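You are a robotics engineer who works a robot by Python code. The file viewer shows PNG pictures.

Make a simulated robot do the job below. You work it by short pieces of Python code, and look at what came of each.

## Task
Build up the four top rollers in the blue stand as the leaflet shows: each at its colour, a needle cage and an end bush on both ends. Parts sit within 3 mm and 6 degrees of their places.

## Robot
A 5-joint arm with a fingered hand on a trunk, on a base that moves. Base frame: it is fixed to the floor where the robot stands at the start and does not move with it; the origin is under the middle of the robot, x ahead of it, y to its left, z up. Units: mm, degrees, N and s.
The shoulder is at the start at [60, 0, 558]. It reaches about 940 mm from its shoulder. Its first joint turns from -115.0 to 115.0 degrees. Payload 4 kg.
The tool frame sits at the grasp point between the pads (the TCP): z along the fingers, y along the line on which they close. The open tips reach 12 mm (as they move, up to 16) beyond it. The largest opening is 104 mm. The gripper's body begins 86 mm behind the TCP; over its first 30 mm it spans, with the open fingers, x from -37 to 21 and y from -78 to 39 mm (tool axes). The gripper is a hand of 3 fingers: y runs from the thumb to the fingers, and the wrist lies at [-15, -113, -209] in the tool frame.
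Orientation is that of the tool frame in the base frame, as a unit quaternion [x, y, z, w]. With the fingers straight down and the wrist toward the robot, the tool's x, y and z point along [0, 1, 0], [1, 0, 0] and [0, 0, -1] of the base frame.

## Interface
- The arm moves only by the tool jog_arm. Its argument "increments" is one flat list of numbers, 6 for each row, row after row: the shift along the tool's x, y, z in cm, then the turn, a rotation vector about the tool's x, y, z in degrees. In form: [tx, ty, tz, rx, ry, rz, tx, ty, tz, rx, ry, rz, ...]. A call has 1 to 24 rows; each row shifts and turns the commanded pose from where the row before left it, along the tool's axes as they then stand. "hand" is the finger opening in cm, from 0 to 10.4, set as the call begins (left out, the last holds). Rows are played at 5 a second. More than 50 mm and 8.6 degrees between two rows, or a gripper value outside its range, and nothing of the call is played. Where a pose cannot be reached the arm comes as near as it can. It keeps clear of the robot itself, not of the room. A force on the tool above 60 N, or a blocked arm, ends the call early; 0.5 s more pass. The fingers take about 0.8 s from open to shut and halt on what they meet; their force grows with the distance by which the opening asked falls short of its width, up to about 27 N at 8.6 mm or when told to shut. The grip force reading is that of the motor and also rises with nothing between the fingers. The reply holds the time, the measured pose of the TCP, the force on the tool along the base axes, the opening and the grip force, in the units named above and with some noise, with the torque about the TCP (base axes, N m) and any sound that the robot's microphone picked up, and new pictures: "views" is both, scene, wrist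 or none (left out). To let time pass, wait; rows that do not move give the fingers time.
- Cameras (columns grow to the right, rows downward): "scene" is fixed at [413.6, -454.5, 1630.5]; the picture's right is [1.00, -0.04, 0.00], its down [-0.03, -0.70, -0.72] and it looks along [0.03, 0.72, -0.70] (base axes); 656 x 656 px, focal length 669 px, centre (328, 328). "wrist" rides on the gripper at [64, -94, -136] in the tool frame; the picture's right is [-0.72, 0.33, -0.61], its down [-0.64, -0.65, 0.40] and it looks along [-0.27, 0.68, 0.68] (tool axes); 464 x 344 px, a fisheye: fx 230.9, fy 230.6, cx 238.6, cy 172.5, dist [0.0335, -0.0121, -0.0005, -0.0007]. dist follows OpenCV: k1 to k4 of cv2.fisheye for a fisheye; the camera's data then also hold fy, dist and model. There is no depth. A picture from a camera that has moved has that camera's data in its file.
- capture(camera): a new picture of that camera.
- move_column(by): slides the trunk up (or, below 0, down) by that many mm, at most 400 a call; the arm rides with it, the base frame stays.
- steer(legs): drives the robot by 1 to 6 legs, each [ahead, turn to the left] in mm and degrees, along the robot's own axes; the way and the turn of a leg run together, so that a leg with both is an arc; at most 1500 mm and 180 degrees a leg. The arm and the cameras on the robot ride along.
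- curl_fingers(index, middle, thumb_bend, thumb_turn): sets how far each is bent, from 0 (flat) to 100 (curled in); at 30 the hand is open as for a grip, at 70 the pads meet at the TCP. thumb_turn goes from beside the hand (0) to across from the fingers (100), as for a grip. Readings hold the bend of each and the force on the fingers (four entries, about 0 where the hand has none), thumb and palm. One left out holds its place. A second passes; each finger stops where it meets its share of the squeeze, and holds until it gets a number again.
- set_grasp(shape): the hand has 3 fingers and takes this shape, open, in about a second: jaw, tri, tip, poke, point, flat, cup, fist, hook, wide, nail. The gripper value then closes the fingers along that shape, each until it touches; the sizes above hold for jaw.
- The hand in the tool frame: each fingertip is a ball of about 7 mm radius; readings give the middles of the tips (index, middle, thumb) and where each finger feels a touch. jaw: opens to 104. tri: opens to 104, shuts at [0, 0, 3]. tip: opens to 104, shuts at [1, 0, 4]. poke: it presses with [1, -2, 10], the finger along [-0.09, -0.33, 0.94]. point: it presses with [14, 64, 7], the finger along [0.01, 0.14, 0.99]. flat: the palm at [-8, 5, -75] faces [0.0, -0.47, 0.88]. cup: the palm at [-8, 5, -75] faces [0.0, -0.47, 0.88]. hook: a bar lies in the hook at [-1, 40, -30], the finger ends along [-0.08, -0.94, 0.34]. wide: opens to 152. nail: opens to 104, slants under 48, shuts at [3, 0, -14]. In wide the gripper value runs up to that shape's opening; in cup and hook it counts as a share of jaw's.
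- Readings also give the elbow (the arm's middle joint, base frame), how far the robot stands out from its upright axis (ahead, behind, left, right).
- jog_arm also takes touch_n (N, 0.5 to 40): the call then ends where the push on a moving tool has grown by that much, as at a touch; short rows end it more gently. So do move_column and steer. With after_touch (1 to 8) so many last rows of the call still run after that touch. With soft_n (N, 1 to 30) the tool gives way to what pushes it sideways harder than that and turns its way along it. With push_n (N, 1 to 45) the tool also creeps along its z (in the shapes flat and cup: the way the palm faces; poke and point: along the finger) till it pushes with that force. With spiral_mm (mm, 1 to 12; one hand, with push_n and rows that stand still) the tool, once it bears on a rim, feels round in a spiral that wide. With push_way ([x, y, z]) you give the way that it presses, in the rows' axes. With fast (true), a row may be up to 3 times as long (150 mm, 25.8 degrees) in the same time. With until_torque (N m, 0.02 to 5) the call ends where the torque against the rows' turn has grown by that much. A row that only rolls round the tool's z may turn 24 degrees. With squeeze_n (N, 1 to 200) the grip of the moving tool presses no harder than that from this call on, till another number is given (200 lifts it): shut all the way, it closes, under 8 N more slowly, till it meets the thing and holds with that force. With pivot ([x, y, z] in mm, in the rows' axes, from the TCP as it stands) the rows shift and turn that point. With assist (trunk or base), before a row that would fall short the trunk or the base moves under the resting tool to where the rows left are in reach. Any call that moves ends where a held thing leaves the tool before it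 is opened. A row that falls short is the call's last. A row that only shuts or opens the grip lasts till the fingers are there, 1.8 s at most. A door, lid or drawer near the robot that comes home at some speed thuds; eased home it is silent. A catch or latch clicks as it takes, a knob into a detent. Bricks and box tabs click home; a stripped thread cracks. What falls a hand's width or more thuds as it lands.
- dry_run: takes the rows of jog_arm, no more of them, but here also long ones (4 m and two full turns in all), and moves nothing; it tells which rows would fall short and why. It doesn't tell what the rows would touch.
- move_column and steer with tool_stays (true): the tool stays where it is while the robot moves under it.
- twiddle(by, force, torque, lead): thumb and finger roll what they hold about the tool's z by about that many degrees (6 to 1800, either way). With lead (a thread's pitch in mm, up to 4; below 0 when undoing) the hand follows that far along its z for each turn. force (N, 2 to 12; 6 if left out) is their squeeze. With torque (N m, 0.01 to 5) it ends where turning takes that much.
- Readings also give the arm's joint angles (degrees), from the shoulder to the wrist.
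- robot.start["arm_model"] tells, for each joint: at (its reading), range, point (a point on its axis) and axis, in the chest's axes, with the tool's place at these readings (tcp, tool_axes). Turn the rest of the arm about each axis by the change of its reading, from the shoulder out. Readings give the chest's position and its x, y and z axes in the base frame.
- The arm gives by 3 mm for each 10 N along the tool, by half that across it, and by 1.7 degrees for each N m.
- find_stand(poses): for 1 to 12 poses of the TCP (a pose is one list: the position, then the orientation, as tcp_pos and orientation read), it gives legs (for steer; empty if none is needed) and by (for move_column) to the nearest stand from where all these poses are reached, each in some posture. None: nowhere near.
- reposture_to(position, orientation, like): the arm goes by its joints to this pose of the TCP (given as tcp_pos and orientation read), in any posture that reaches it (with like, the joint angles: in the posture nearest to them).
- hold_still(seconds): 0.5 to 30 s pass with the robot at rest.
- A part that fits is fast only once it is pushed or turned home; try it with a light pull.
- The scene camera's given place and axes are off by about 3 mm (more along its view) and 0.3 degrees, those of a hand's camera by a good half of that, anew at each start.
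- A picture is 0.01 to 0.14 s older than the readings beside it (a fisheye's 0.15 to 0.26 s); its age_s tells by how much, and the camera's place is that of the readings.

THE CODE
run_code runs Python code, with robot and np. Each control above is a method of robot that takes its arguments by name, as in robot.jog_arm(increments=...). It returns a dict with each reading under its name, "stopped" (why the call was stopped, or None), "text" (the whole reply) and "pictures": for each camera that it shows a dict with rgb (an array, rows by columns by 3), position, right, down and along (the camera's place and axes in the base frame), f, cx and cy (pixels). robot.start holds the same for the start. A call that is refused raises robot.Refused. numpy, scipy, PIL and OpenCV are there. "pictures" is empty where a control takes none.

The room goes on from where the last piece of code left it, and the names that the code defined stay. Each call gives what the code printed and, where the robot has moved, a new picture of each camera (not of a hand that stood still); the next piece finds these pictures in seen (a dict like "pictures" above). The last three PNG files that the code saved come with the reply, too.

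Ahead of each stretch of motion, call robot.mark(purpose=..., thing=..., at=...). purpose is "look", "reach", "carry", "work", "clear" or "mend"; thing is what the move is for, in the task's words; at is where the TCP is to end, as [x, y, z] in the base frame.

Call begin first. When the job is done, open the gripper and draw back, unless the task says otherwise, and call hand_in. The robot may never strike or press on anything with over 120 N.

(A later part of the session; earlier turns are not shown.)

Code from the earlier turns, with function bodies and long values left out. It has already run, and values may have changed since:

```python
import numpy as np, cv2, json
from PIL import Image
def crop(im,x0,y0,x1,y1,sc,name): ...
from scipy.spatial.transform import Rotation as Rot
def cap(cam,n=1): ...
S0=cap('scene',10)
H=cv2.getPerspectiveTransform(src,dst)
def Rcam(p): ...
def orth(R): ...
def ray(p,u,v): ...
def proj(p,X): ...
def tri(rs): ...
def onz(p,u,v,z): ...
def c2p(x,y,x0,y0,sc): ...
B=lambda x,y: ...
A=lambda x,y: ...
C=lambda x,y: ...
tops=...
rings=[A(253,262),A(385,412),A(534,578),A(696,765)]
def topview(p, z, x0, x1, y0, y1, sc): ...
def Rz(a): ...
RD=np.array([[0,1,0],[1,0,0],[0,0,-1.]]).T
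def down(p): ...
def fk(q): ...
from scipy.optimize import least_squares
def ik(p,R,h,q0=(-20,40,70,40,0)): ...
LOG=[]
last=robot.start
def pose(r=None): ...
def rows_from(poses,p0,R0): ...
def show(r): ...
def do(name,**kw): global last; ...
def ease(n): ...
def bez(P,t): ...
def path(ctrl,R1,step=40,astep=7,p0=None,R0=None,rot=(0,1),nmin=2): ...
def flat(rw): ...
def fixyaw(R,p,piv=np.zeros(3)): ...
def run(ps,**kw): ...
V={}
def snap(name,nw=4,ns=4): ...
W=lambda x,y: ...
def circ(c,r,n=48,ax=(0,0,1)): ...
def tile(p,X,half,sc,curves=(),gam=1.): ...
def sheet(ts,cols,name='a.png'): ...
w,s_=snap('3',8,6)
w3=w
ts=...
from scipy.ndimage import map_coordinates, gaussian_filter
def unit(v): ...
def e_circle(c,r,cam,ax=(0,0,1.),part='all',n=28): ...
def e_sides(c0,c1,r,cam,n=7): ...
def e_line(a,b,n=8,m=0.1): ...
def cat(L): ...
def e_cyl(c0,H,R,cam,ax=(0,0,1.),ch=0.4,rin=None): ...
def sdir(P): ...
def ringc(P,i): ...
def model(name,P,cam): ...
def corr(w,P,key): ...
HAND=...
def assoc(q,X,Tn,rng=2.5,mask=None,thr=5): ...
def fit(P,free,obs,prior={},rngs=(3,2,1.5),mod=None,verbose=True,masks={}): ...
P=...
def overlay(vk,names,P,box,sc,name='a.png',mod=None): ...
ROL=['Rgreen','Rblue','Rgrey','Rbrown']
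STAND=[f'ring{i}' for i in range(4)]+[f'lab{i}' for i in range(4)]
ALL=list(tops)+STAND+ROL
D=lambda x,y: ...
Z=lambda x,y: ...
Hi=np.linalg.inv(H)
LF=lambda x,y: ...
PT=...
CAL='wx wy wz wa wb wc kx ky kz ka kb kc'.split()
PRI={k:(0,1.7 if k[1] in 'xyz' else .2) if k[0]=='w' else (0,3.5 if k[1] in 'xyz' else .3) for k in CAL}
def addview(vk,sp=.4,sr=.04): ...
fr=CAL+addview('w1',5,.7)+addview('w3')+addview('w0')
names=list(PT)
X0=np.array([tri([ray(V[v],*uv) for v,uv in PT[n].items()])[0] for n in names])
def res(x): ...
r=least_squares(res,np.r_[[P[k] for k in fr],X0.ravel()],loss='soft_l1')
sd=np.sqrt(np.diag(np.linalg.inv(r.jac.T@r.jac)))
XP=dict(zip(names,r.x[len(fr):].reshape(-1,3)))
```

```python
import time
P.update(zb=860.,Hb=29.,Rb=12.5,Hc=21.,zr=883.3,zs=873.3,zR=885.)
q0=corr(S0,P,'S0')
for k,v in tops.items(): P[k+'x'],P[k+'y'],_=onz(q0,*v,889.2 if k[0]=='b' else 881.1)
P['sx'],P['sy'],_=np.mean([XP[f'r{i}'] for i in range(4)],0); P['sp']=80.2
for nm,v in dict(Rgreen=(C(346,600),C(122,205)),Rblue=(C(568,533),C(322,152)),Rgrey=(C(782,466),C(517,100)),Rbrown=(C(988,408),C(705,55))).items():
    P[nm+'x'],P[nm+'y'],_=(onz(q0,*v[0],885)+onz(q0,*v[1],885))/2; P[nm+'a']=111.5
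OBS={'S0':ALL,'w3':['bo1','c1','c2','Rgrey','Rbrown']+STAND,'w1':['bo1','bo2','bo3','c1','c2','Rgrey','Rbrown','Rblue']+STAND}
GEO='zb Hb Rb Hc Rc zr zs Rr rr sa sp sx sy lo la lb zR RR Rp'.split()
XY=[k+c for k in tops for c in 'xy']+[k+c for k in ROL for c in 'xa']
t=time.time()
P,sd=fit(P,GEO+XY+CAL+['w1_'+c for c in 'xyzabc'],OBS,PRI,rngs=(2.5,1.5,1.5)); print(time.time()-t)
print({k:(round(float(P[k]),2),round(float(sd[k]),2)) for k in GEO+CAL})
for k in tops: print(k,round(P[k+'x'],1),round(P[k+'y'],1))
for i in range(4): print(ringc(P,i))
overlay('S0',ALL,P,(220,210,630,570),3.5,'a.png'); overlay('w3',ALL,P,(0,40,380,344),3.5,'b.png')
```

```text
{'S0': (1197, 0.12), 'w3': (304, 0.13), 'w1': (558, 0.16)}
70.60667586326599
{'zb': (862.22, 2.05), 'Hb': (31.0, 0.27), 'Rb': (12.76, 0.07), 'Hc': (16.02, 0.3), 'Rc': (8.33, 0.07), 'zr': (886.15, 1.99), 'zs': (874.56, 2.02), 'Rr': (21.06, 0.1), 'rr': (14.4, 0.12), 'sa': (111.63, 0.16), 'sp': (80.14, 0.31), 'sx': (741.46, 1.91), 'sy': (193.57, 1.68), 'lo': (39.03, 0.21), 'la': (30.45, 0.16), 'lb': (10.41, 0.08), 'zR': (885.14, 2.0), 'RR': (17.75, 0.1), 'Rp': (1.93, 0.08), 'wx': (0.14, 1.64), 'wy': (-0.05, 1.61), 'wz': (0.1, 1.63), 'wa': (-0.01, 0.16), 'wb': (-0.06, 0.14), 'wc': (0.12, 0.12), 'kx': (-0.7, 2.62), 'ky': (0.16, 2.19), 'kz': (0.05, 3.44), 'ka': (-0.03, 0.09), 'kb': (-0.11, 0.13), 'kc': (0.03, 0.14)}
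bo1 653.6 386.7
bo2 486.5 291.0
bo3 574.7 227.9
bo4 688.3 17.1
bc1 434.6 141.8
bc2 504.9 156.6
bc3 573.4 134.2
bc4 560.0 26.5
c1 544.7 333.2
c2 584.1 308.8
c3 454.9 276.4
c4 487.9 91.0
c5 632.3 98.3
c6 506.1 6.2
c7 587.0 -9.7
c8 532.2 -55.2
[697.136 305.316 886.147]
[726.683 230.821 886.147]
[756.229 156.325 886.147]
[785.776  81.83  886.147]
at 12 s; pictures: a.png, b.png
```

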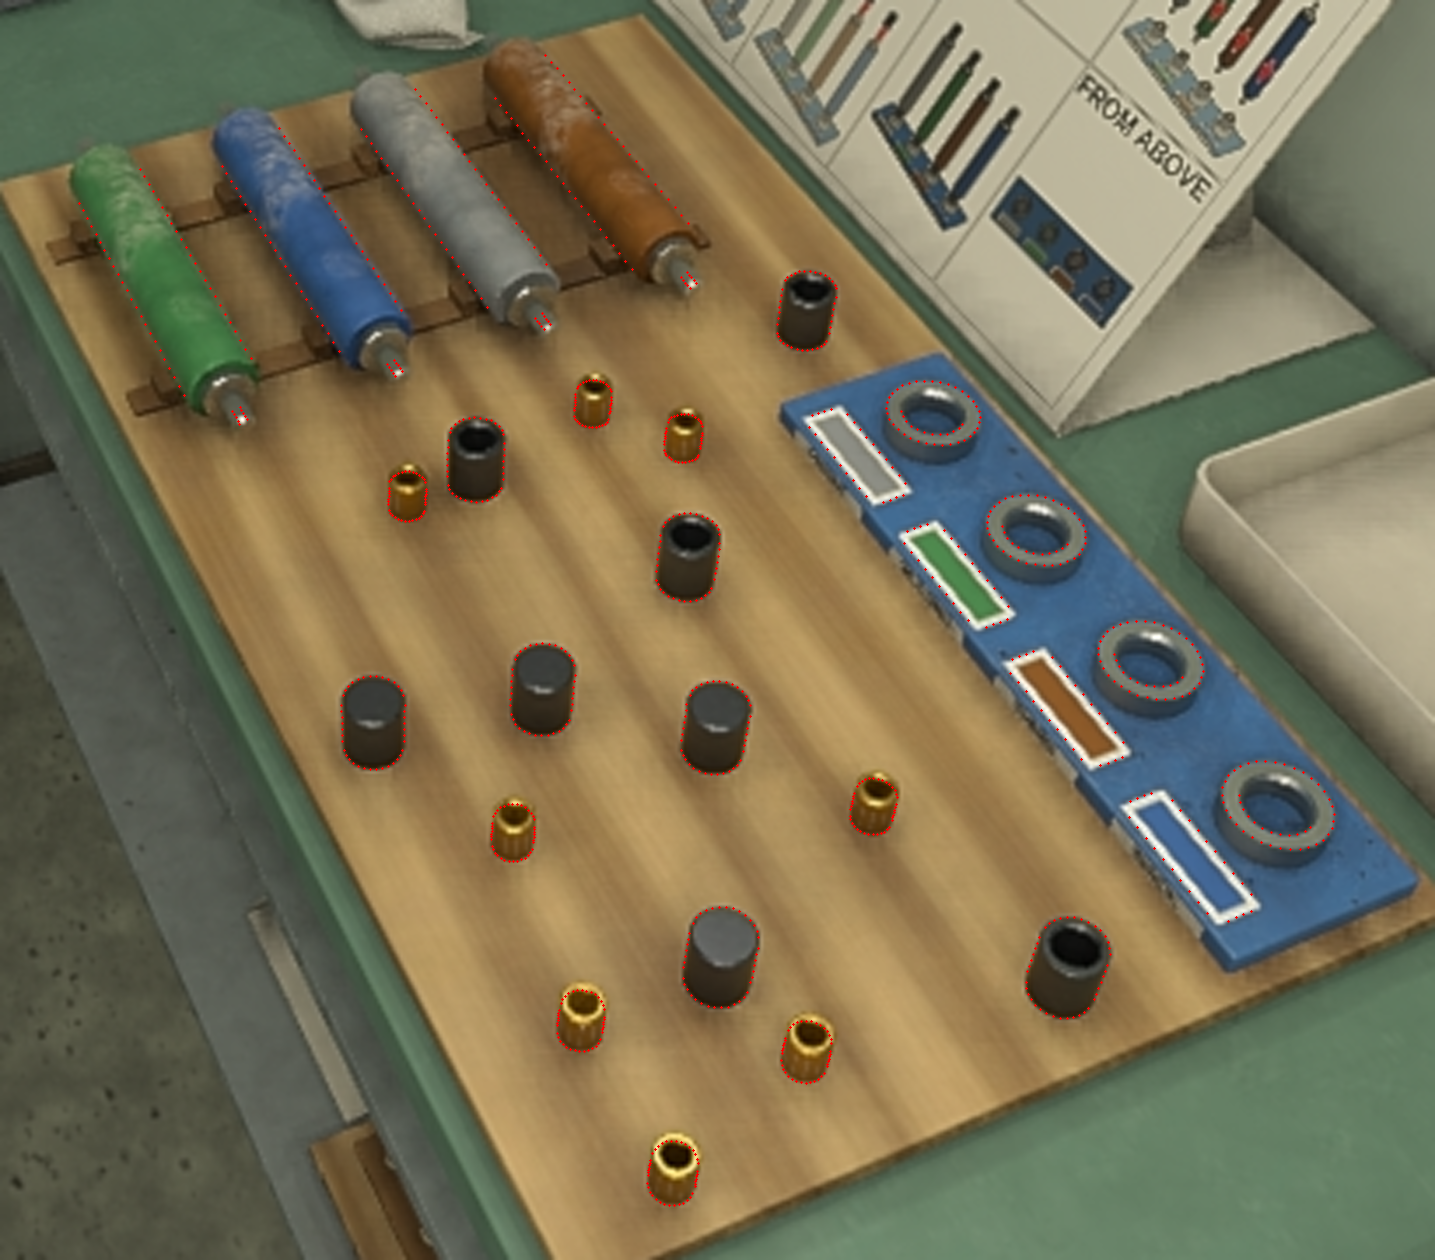

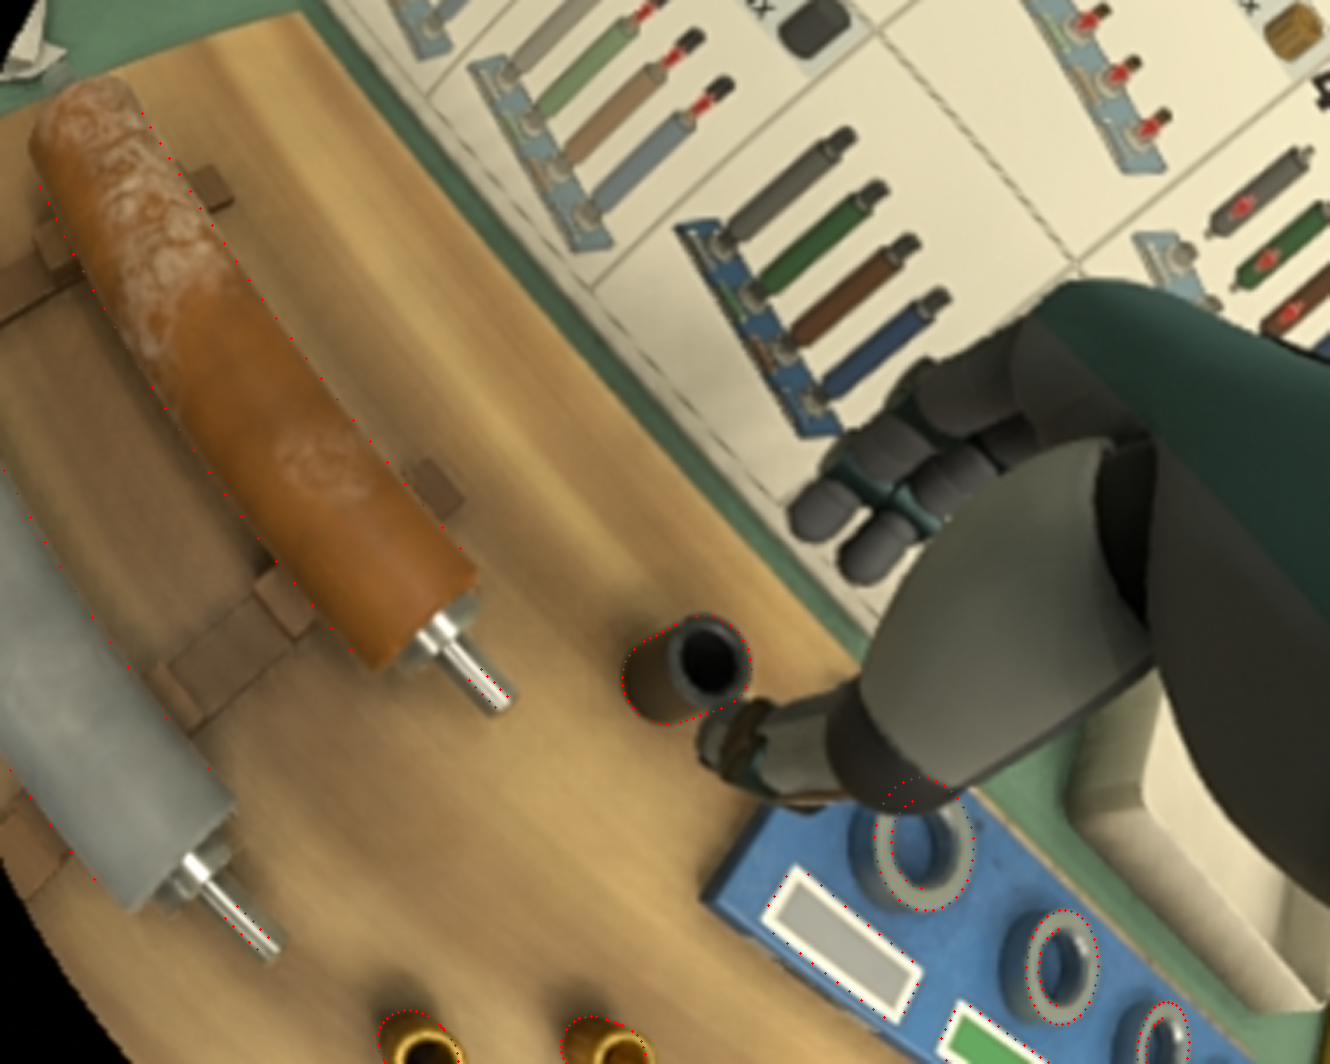

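```python
def balls(q,p,R,tips,r=7):
    out=[]
    for t in tips:
        c=p+R@t; out.append(circ(c,r,30,ax=c-q['position']))
    return out
p,R=pose(); qw=corr(V['w3'],P,'w3'); qs=corr(V['s3'],P,'s3'); tips=np.array(last['fingertips'])
sheet([tile(qw,p,55,7,balls(qw,p,R,tips),gam=.7),tile(qs,p+[0,0,20],48,8,balls(qs,p,R,tips),gam=.7)],2)
MT=np.mean([V[k]['pose'][1].T@(V[k]['position']-V[k]['pose'][0]) for k in('w0','w3')],0); print(MT)
```

```text
[  64.765  -94.284 -136.09 ]
at 12 s; pictures: a.png
```

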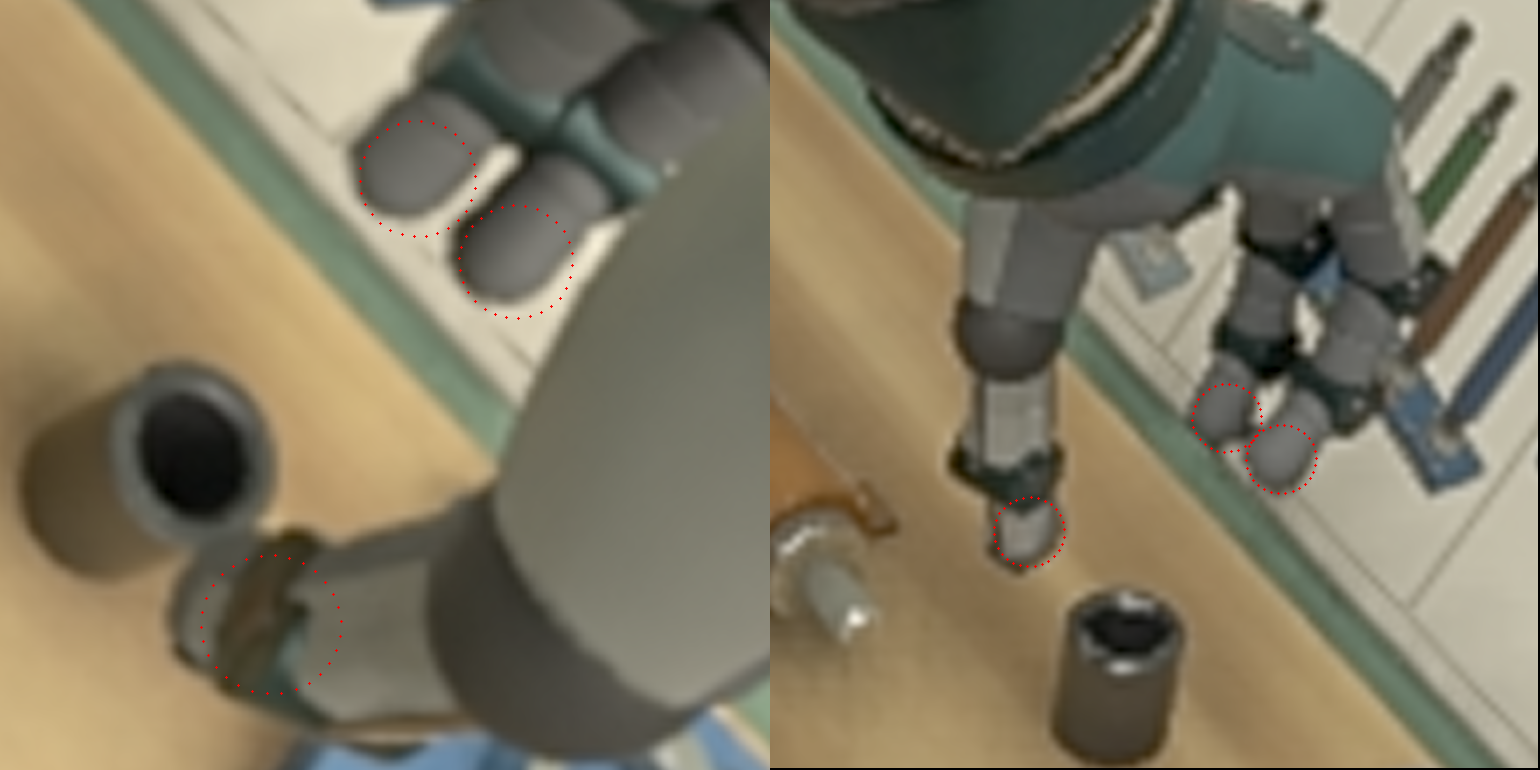

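```python
MR=orth(np.mean([Rcam(V[k])@V[k]['pose'][1] for k in('w0','w2','w3')],0)); MT=np.array([64.4,-94.1,-135.9])
def campose(w):
    R=orth(Rcam(w)).T@MR; return w['position']-R@MT,R
def cpose(): return campose(robot.capture(camera='wrist')['pictures']['wrist'])
def run(ps,still=2,frm=None,**kw):
    rw=rows_from(ps,*(frm or cpose())) if len(ps) else np.zeros((0,6))
    rw=np.r_[rw,np.zeros((still,6))]; r=do('jog_arm',increments=flat(rw),**kw)
    p,R=cpose(); p2,R2=pose(); LOG[-1][2]['cpose']=(p,R)
    if len(ps): print('  cam',p,'err',p-ps[-1][0],np.degrees(Rot.from_matrix(R@ps[-1][1].T).as_rotvec()),'read-cam',R.T@(p2-p))
    else: print('  cam',p,'read-cam',R.T@(p2-p))
    for l in r['text'].split('\n'):
        if l.split(':')[0] not in KNOWN: print('  >',l)
    return r
KNOWN=[l.split(':')[0] for l in LOG[1][2]['text'].split('\n')]
def path(ctrl,R1,step=40,astep=7,p0=None,R0=None,rot=(0,1),nmin=2):
    if p0 is None: p0,R0=cpose()
    P=[p0]+list(ctrl); ts=np.linspace(0,1,201); pts=np.array([bez(P,t) for t in ts])
    s=np.r_[0,np.cumsum(np.linalg.norm(np.diff(pts,axis=0),axis=1))]; L=s[-1]
    rv=Rot.from_matrix(R0.T@R1).as_rotvec()
    for n in range(nmin,80):
        out=[]
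        for e in ease(n):
            p=bez(P,np.interp(e*L,s,ts)); f=np.clip((e-rot[0])/(rot[1]-rot[0]),0,1)
            out.append((p,fixyaw(R0@Rot.from_rotvec(rv*f).as_matrix(),p)))
        rw=rows_from(out,p0,R0)
        if np.linalg.norm(rw[:,:3],axis=1).max()*10<=step and np.linalg.norm(rw[:,3:],axis=1).max()<=astep: return out
def snap(name,nw=5,ns=5):
    V['w'+name]=cap('wrist',nw); V['s'+name]=cap('scene',ns)
    V['w'+name]['pose']=V['s'+name]['pose']=campose(V['w'+name]); V['w'+name]['tips']=np.array(last['fingertips'])
    return corr(V['w'+name],P,None),corr(V['s'+name],P,None)
def tcp_for(X,off,R=RD):
    """TCP pose that puts the tool point off at X"""
    X=np.asarray(X,float); off=np.asarray(off,float); R=fixyaw(R,X,off); return X-R@off,R
print(cpose(),pose())
T,R=tcp_for([653.6,386.7,892],[-2.2+1.4,0.5+0.6,-3.5]); print(T)
r=run(path([T+[0,0,20],T],R,step=15),still=3)
qw,qs=snap('4'); p,R=qw['pose']; tips=np.array(last['fingertips'])
sheet([tile(qw,p,55,7,balls(qw,p,R,tips),gam=.7),tile(qs,p+[0,0,20],48,8,balls(qs,p,R,tips),gam=.7)],2)
```

```text
(array([650.564, 385.532, 936.344]), array([[-0.526,  0.851, -0.   ],
       [ 0.851,  0.526,  0.005],
       [ 0.004,  0.002, -1.   ]])) (array([650.6, 385. , 936.8]), array([[-0.525,  0.851, -0.001],
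       [ 0.851,  0.525,  0.003],
       [ 0.003,  0.001, -1.   ]]))
[652.243 386.797 888.5  ]
t 13.9 p [653.1, 386.7, 888.6] F [-0.4, -0.6, 0.1] M [0.0, 0.03, 0.0] w 44.3 0.1 ff [0.0, 0.1, 0.1, 0.1, 0.1, 0.0] stop None
  cam [653.805 387.146 888.743] err [1.562 0.349 0.243] [ 0.264  0.169 -0.207] read-cam [-0.009 -0.834  0.143]
  > mean force: [0.06, 0.06, 0.07]
at 14 s; pictures: scene, wrist, a.png
```

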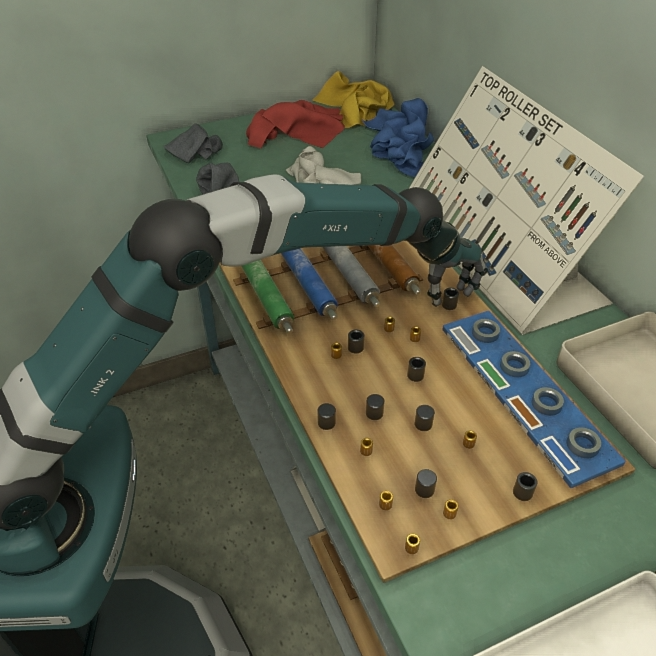

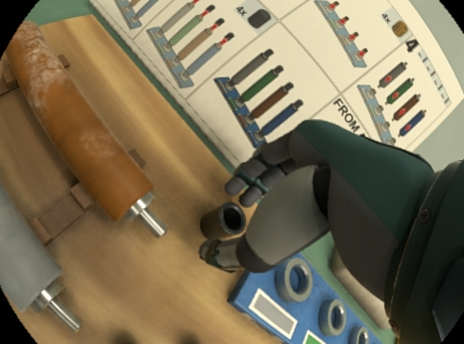

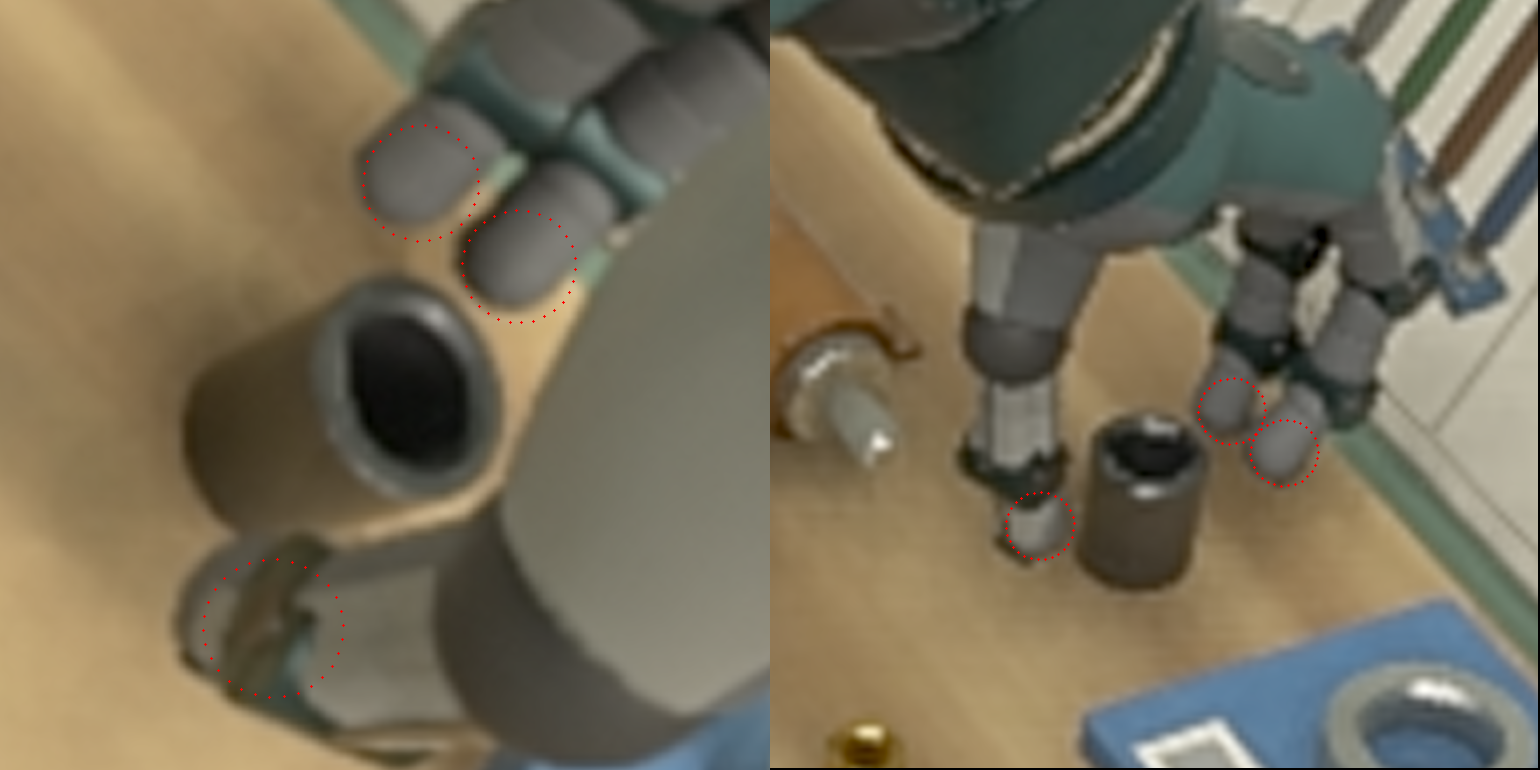

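```python
_model0=model
def model(name,P,cam):
    if name[0]=='c':
        c0=np.array([P[name+'x'],P[name+'y'],P['zb']]); z=np.array([0,0,1.])
        return cat([e_circle(c0+.4*z,P['Rc']-.2,cam,z,'near'),e_sides(c0+2*z,c0+(P['Hc']-3)*z,P['Rc'],cam),e_circle(c0+P['Hc']*z,P['rc'],cam,z,'all',16)])
    if name[0]=='R':
        a=np.radians(P[name+'a']); d=np.array([np.cos(a),np.sin(a),0]); c=np.array([P[name+'x'],P[name+'y'],P['zR']])
        return e_sides(c-d*P['LR']*.95,c+d*P['LR']*.95,P['RR'],cam,24)
    return _model0(name,P,cam)
P['Hc']=21.5; P['rc']=5.
cs=[k for k in tops if k[0]=='c']
P,sd=fit(P,['Hc','rc','Rc']+[k+c for k in cs for c in 'xy'],{'S0':cs,'w3':['c1','c2'],'w1':['c1','c2']},rngs=(1.5,1.2,1.2))
print([round(P[k],2) for k in('Hc','rc','Rc')],[(k,round(P[k+'x'],1),round(P[k+'y'],1)) for k in cs])
fr=addview('w4',3,.4)
Q,sd=fit(P,fr,{'w4':['bo1','Rgrey','Rbrown']+STAND},PRI)
print({k:(round(float(Q[k]),2),round(float(sd[k]),2)) for k in fr})
q=corr(V['w4'],Q,'w4'); q1=corr(V['w4'],P,None); print(campose(q)[0]-campose(q1)[0],np.degrees(Rot.from_matrix(campose(q)[1]@campose(q1)[1].T).as_rotvec()))
```

```text
{'S0': (346, 0.1), 'w3': (45, 0.19), 'w1': (82, 0.32)}
[np.float64(20.03), np.float64(5.37), np.float64(8.45)] [('c1', np.float64(544.9), np.float64(332.8)), ('c2', np.float64(584.3), np.float64(308.4)), ('c3', np.float64(454.9), np.float64(276.2)), ('c4', np.float64(487.9), np.float64(91.1)), ('c5', np.float64(632.3), np.float64(98.2)), ('c6', np.float64(506.2), np.float64(6.4)), ('c7', np.float64(587.2), np.float64(-9.4)), ('c8', np.float64(532.4), np.float64(-54.8))]
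{'w4': (221, 0.13)}
{'w4_x': (-0.85, 0.5), 'w4_y': (0.19, 0.49), 'w4_z': (-1.07, 0.43), 'w4_a': (-0.12, 0.15), 'w4_b': (-0.08, 0.16), 'w4_c': (-0.01, 0.07)}
[-1.087  0.296  0.358] [ 0.07  -0.117  0.032]
at 14 s; pictures: none, as the robot has not moved
```

```python
r=run([],still=5,hand=0,squeeze_n=12); print(r['text'])
def chain(p,R,inc):
    for row in np.reshape(inc,(-1,6)): p=p+R@row[:3]*10; R=R@Rot.from_rotvec(np.radians(row[3:])).as_matrix()
    return p,R
p,R=pose(robot.start)
for n,kw,r_ in LOG:
    if n=='move_column': p=p+[0,0,kw['by']]
    if n=='jog_arm': p,R=chain(p,R,kw['increments'])
    a,b=pose(r_); print(n,p,a-p,np.degrees(Rot.from_matrix(b@R.T).as_rotvec()),r_['cpose'][0]-p if 'cpose' in r_ else '')
qw,qs=snap('5'); p,R=qw['pose']; tips=np.array(last['fingertips'])
sheet([tile(qw,p,55,7,balls(qw,p,R,tips),gam=.7),tile(qs,p+[0,0,20],48,8,balls(qs,p,R,tips),gam=.7)],2)
```

```text
t 15.9 p [653.1, 386.8, 888.7] F [-0.7, -0.2, -0.1] M [0.04, -0.03, 0.0] w 18.5 8.4 ff [5.2, 3.3, 0.1, 0.0, 8.0, 0.0] stop None
  cam [653.723 387.163 888.758] read-cam [ 0.018 -0.721  0.058]
  > mean force: [0.06, -0.03, 0.07]
  > touch: [[3.7, 10.5, 3.9], [-7.8, 10.5, 3.3], [-0.8, -12.2, 3.5]]
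clock: 15.9
tcp_pos: [653.1, 386.8, 888.7]
orientation: [0.487, 0.874, 0.001, -0.001]
force: [-0.7, -0.2, -0.1]
mean force: [0.06, -0.03, 0.07]
moment: [0.04, -0.03, 0.0]
gripper_width: 18.5
finger_force: 8.4
shape: jaw
bend: [64.0, 64.0, 61.0, 100.0]
finger forces: [5.2, 3.3, 0.1, 0.0, 8.0, 0.0]
fingertips: [[6.6, 14.9, 4.5], [-10.7, 14.9, 3.9], [-0.5, -19.7, 3.5]]
touch: [[3.7, 10.5, 3.9], [-7.8, 10.5, 3.3], [-0.8, -12.2, 3.5]]
joint angles: [-31.9, 40.7, 0.0, 70.5, 0.0, 31.7, 0.1]
elbow: [272.8, 133.7, 1193.3]
joints allow a turn about the tool's z of: [0.0, 0.0]
trunk travel left (down, up): [-471.0, 519.0]
robot x, y, heading: [0.5, 2.0, -0.1]
stands out: [710.0, 286.0, 426.0, 326.0]
chest position: [-0.7, 0.9, 957.2]
chest axes: [[1.0, 0.0, -0.0001], [0.0, 1.0, -0.0002], [0.0001, 0.0002, 1.0]]
move_column [ 135.2  281.1 1611.3] [0.6 0.3 0.4] [0. 0. 0.] 
jog_arm [ 589.396  354.7   1059.602] [ 2.604 -0.8   -0.802] [-0.211 -0.146 -0.115] 
jog_arm [649.02  385.877 935.763] [ 2.28  -0.477  1.037] [-0.055 -0.102 -0.06 ] 
hold_still [649.02  385.877 935.763] [ 1.58  -0.877  1.037] [-0.055 -0.101 -0.216] 
jog_arm [650.587 387.105 887.915] [ 2.513 -0.405  0.685] [ 0.207 -0.084 -0.372] [3.218 0.041 0.828]
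jog_arm [650.587 387.105 887.915] [ 2.513 -0.305  0.785] [ 0.207 -0.084 -0.372] [3.136 0.059 0.843]
at 16 s; pictures: scene, wrist, a.png
```

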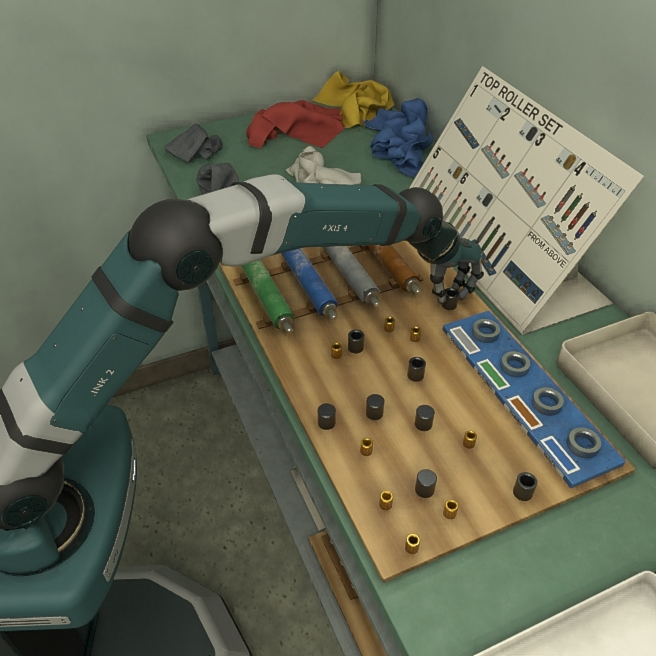

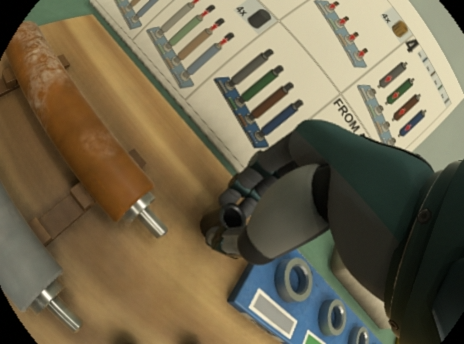

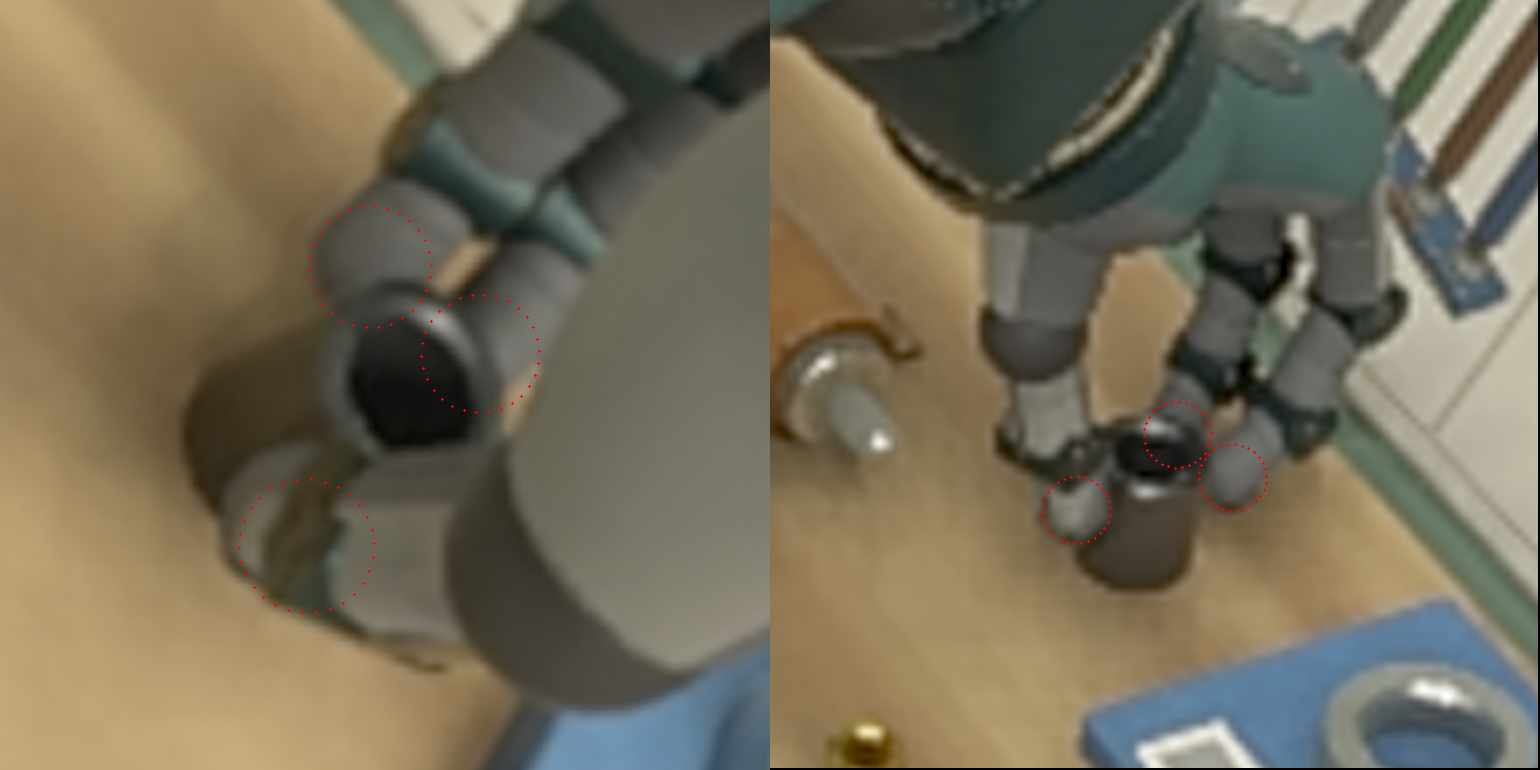

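```python
def held(r=None,Rk=None):
    t=np.array((r or last)['touch'],float)
    if len(t)!=3: return None
    A_=np.c_[2*t[:,:2],np.ones(3)]; s=np.linalg.solve(A_,(t[:,:2]**2).sum(1)); return s[:2],np.sqrt(s[2]+s[0]**2+s[1]**2),t[:,2]
print(held())
def mpose():
    a,A_=pose(); b,B_=cpose(); return (a+b)/2,orth(A_+B_)
DW=np.array([1.0,0.5,0])   # where the hand camera sees a thing minus where it is, tool axes
robot.mark(purpose='carry',thing='lower end bush into the grey place of the stand',at=[697,305,901])
off=np.r_[held()[0],26.5]+DW
T,R=tcp_for(ringc(P,0)+[0,0,6],off); p0,R0=mpose()
ps=path([p0+[0,0,65],T+[0,0,35],T],R,step=22,p0=p0,R0=R0)
r=run(ps,still=3,frm=(p0,R0)); print(held())
qw,qs=snap('6'); p,R=qw['pose']
sheet([tile(qw,p+[0,0,-20],55,7,gam=.7),tile(qs,p+[0,0,-10],48,8,gam=.7)],2)
```

```text
(array([-2.05 , -0.156]), np.float64(12.108526073622674), array([3.9, 3.3, 3.5]))
t 18.2 p [695.5, 305.2, 918.9] F [0.2, -0.7, -0.9] M [0.01, 0.0, 0.02] w 16.3 12.9 ff [6.8, 4.7, 0.0, 0.1, 10.8, 0.0] stop None
  cam [695.537 304.696 920.952] err [-0.851 -1.433  2.305] [-0.257  0.069  0.222] read-cam [0.481 0.184 2.05 ]
  > mean force: [-0.26, -0.27, -0.82]
  > touch: [[4.9, 10.7, 3.6], [-8.4, 10.8, 4.4], [-1.5, -13.2, 2.9]]
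(array([-1.833, -0.304]), np.float64(12.90040679898673), array([3.6, 4.4, 2.9]))
at 18 s; pictures: scene, wrist, a.png
```

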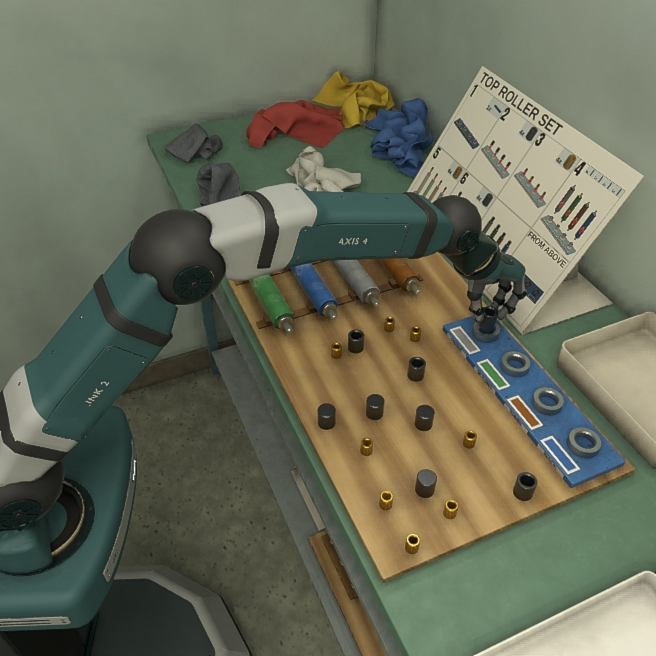

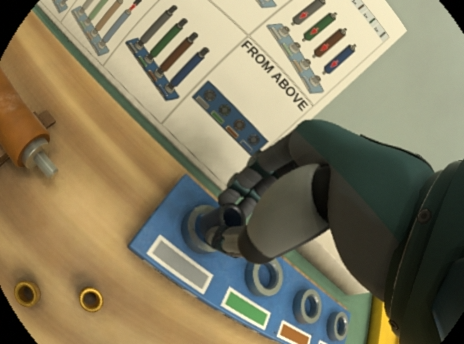

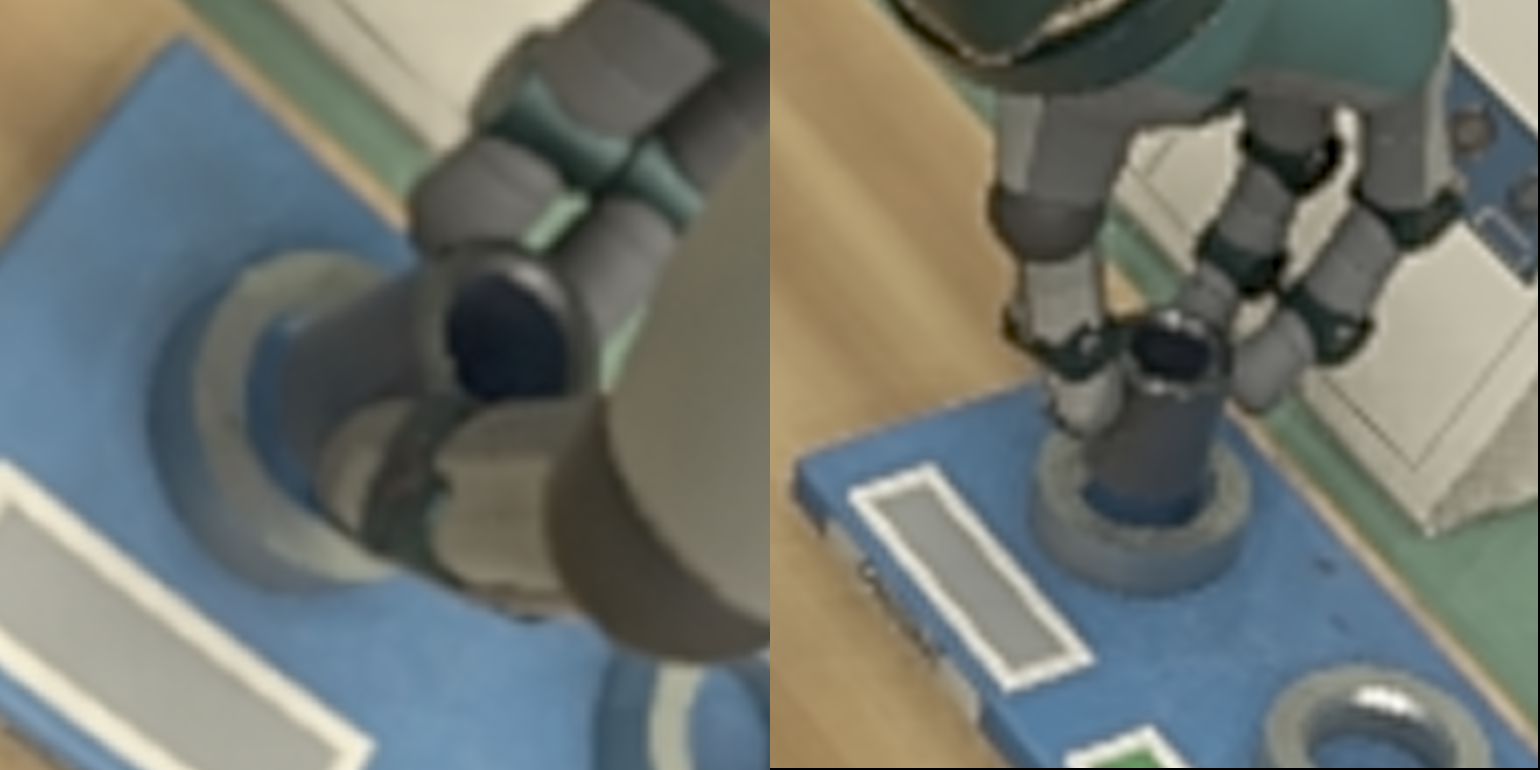

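```python
def fitpose(vk,names,sp=1.5,sr=.25,rngs=(3,2,1.5),masks={}):
    fr=addview(vk,sp,sr); Q,sd=fit(P,fr,{vk:names},PRI,rngs=rngs,masks=masks); P.update({k:Q[k] for k in fr})
    return campose(corr(V[vk],{**P,**{k:0 for k in CAL}},vk))
F={}
F['w3']=fitpose('w3',['bo1','c1','c2','Rgrey','Rbrown']+STAND)
F['w4']=fitpose('w4',['bo1','Rgrey','Rbrown']+STAND)
F['w6']=fitpose('w6',['c1','c2','Rbrown']+STAND)
p,R=pose(robot.start); CH=[]
for n,kw,r_ in LOG:
    if n=='move_column': p=p+[0,0,kw['by']]
    if n=='jog_arm': p,R=chain(p,R,kw['increments'])
    CH.append((p,R))
rv=lambda A,B:np.degrees(Rot.from_matrix(A@B.T).as_rotvec())
for vk,i in(('w3',3),('w4',4),('w6',6)):
    f,G=F[vk]; print(vk,f,'chain',CH[i][0]-f,rv(CH[i][1],G),'read',pose(LOG[i][2])[0]-f,rv(pose(LOG[i][2])[1],G),'cam',V[vk]['pose'][0]-f,rv(V[vk]['pose'][1],G))
def hmodel(name,P,cam):
    ax=unit([np.radians(P['ha']),np.radians(P['hb']),1]); c=np.array([P['hx'],P['hy'],P['hz']])
    if name=='hole': return e_circle(c+ax*P['hH'],P['hr'],cam,ax,n=24)
    if name=='body': return e_cyl(c,P['hH'],P['hR'],cam,ax,ch=.8)
    if name=='low': return cat([e_circle(c+.8*ax,P['hR']-.4,cam,ax,'near'),e_sides(c+2*ax,c+ax*P['hH']*.5,P['hR'],cam)])
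    return model(name,P,cam)
P.update(hx=653.6,hy=386.7,hz=862.2,ha=0,hb=0,hH=30.5,hR=12.7,hr=9.)
Q,sd=fit(P,['hx','hy','hr','hH'],{'w3':['hole','body'],'w4':['hole','body'],'S0':['hole','body']},mod=hmodel,masks={'w3':[],'w4':[]}); print({k:round(Q[k],2) for k in sd})
f,G=F['w4']; print('bush in tool at grasp',G.T@(np.array([Q['hx'],Q['hy'],Q['hz']])-f))
P.update(hr=Q['hr'],hH=Q['hH'])
f,G=F['w6']; P['hx'],P['hy'],P['hz']=f+G@[-1.1,.3,26.8]
THUMB=[(200,250),(214,236),(222,227),(245,226),(255,195),(300,165),(464,150),(464,344),(385,344),(327,238),(272,270),(228,262)]
Q,sd=fit(P,['hx','hy','hz','ha','hb'],{'w6':['hole','low'],'s6':['hole','low']},mod=hmodel,masks={'w6':[THUMB]},rngs=(1.5,1.5,1.2)); print({k:(round(Q[k],2),round(sd[k],2)) for k in sd},ringc(P,0))
def hview(Q,wk,sk,names=('hole','body'),extra=()):
    ts=[]
    for k,h,s in((wk,44,9),(sk,33,12)):
        q=corr(V[k],Q,k); ts.append(tile(q,[Q['hx'],Q['hy'],Q['hz']+8],h,s,[hmodel(n,Q,q['position'])[0] for n in list(names)+list(extra)],gam=.7))
    sheet(ts,2)
hview(Q,'w6','s6',extra=['ring0'])
```

```text
{'w3': (287, 0.14)}
{'w4': (221, 0.13)}
{'w6': (315, 0.14)}
w3 [650.352 385.452 936.647] chain [-1.333  0.425 -0.885] [-0.095  0.144  0.128] read [ 0.248 -0.452  0.153] [-0.15   0.043 -0.088] cam [ 0.248 -0.452  0.153] [-0.15   0.043 -0.088]
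w4 [652.776 387.427 889.   ] chain [-2.189 -0.323 -1.085] [-0.341  0.03   0.359] read [ 0.324 -0.727 -0.4  ] [-0.134 -0.053 -0.013] cam [ 1.029 -0.281 -0.257] [-0.026  0.071 -0.026]
w6 [694.845 306.444 919.871] chain [-0.739  0.232 -1.686] [-0.235 -0.016  0.122] read [ 0.655 -1.244 -0.971] [-0.226 -0.014  0.082] cam [ 0.691 -1.748  1.082] [-0.229  0.028 -0.033]
{'w3': (62, 0.24), 'w4': (64, 0.24), 'S0': (65, 0.26)}
{'hx': np.float64(653.5), 'hy': np.float64(386.81), 'hr': np.float64(9.88), 'hH': np.float64(31.31)}
bush in tool at grasp [-1.04   0.258 26.795]
{'w6': (31, 0.22), 's6': (42, 0.35)}
{'hx': (np.float64(695.97), np.float64(0.42)), 'hy': (np.float64(305.28), np.float64(0.47)), 'hz': (np.float64(891.3), np.float64(0.52)), 'ha': (np.float64(1.14), np.float64(1.13)), 'hb': (np.float64(-0.2), np.float64(1.19))} [697.136 305.316 886.147]
at 18 s; pictures: a.png
```

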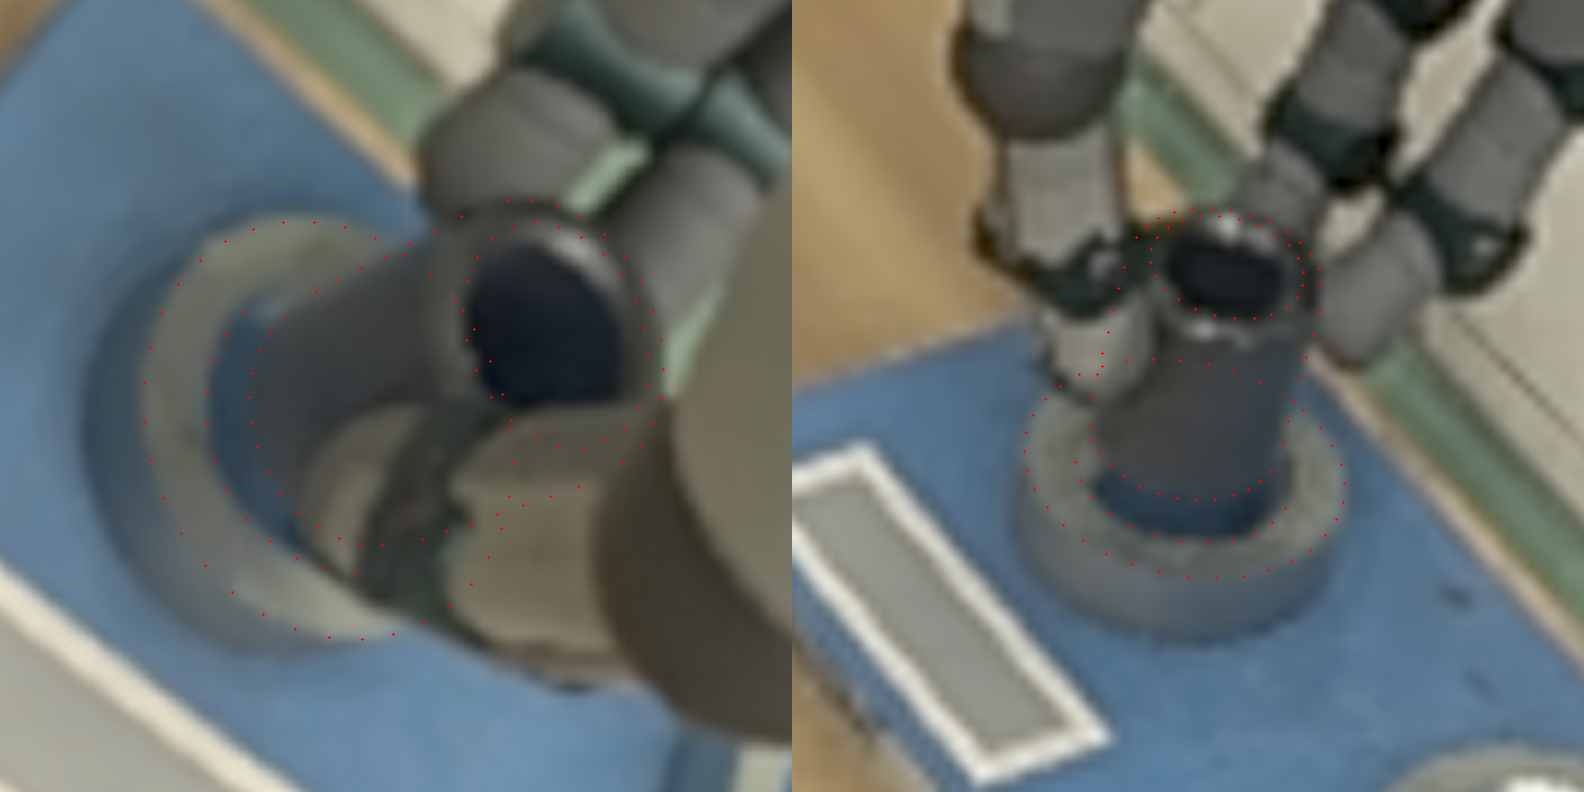

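```python
CMD=F['w6']
def run(ps,still=2,frm=None,**kw):
    global CMD
    frm=frm or CMD
    rw=rows_from(ps,*frm) if len(ps) else np.zeros((0,6))
    rw=np.r_[rw,np.zeros((still,6))]; r=do('jog_arm',increments=flat(rw),**kw)
    CMD=ps[-1] if len(ps) else frm
    p2,R2=pose(); LOG[-1][2]['cmd']=CMD; LOG[-1][2]['cpose']=cpose()
    print('  cmd',CMD[0],'read-cmd',p2-CMD[0],rv(R2,CMD[1]),'cam-cmd',LOG[-1][2]['cpose'][0]-CMD[0])
    for l in r['text'].split('\n'):
        if l.split(':')[0] not in KNOWN: print('  >',l)
    return r
_path=path
def path(ctrl,R1,frm=None,**kw):
    frm=frm or CMD; return _path(ctrl,R1,p0=frm[0],R0=frm[1],**kw)
def line(ds,frm=None,R=None):
    p,R0=frm or CMD; R=R0 if R is None else R
    return [(p+np.array(d,float),fixyaw(R,p+np.array(d,float))) for d in ds]
ps=line([[1.2,0,-2]]+[[1.2,0,-z] for z in(5,8,11,14,16,18,20,22)])
r=run(ps,still=0,touch_n=4)
```

```text
t 20.3 p [696.7, 305.7, 899.3] F [-0.1, 0.4, 2.8] M [-0.03, -0.02, 0.04] w 17.7 11.9 ff [8.1, 4.8, 0.1, 0.1, 12.2, 0.0] stop None
  cmd [696.045 306.444 897.871] read-cmd [ 0.655 -0.744  1.429] [-0.226 -0.014  0.29 ] cam-cmd [ 1.13  -1.941  2.827]
  > touch: [[4.5, 10.2, 4.2], [-7.2, 11.2, 4.0], [-0.1, -12.7, 2.9]]
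at 20 s; pictures: scene, wrist
```

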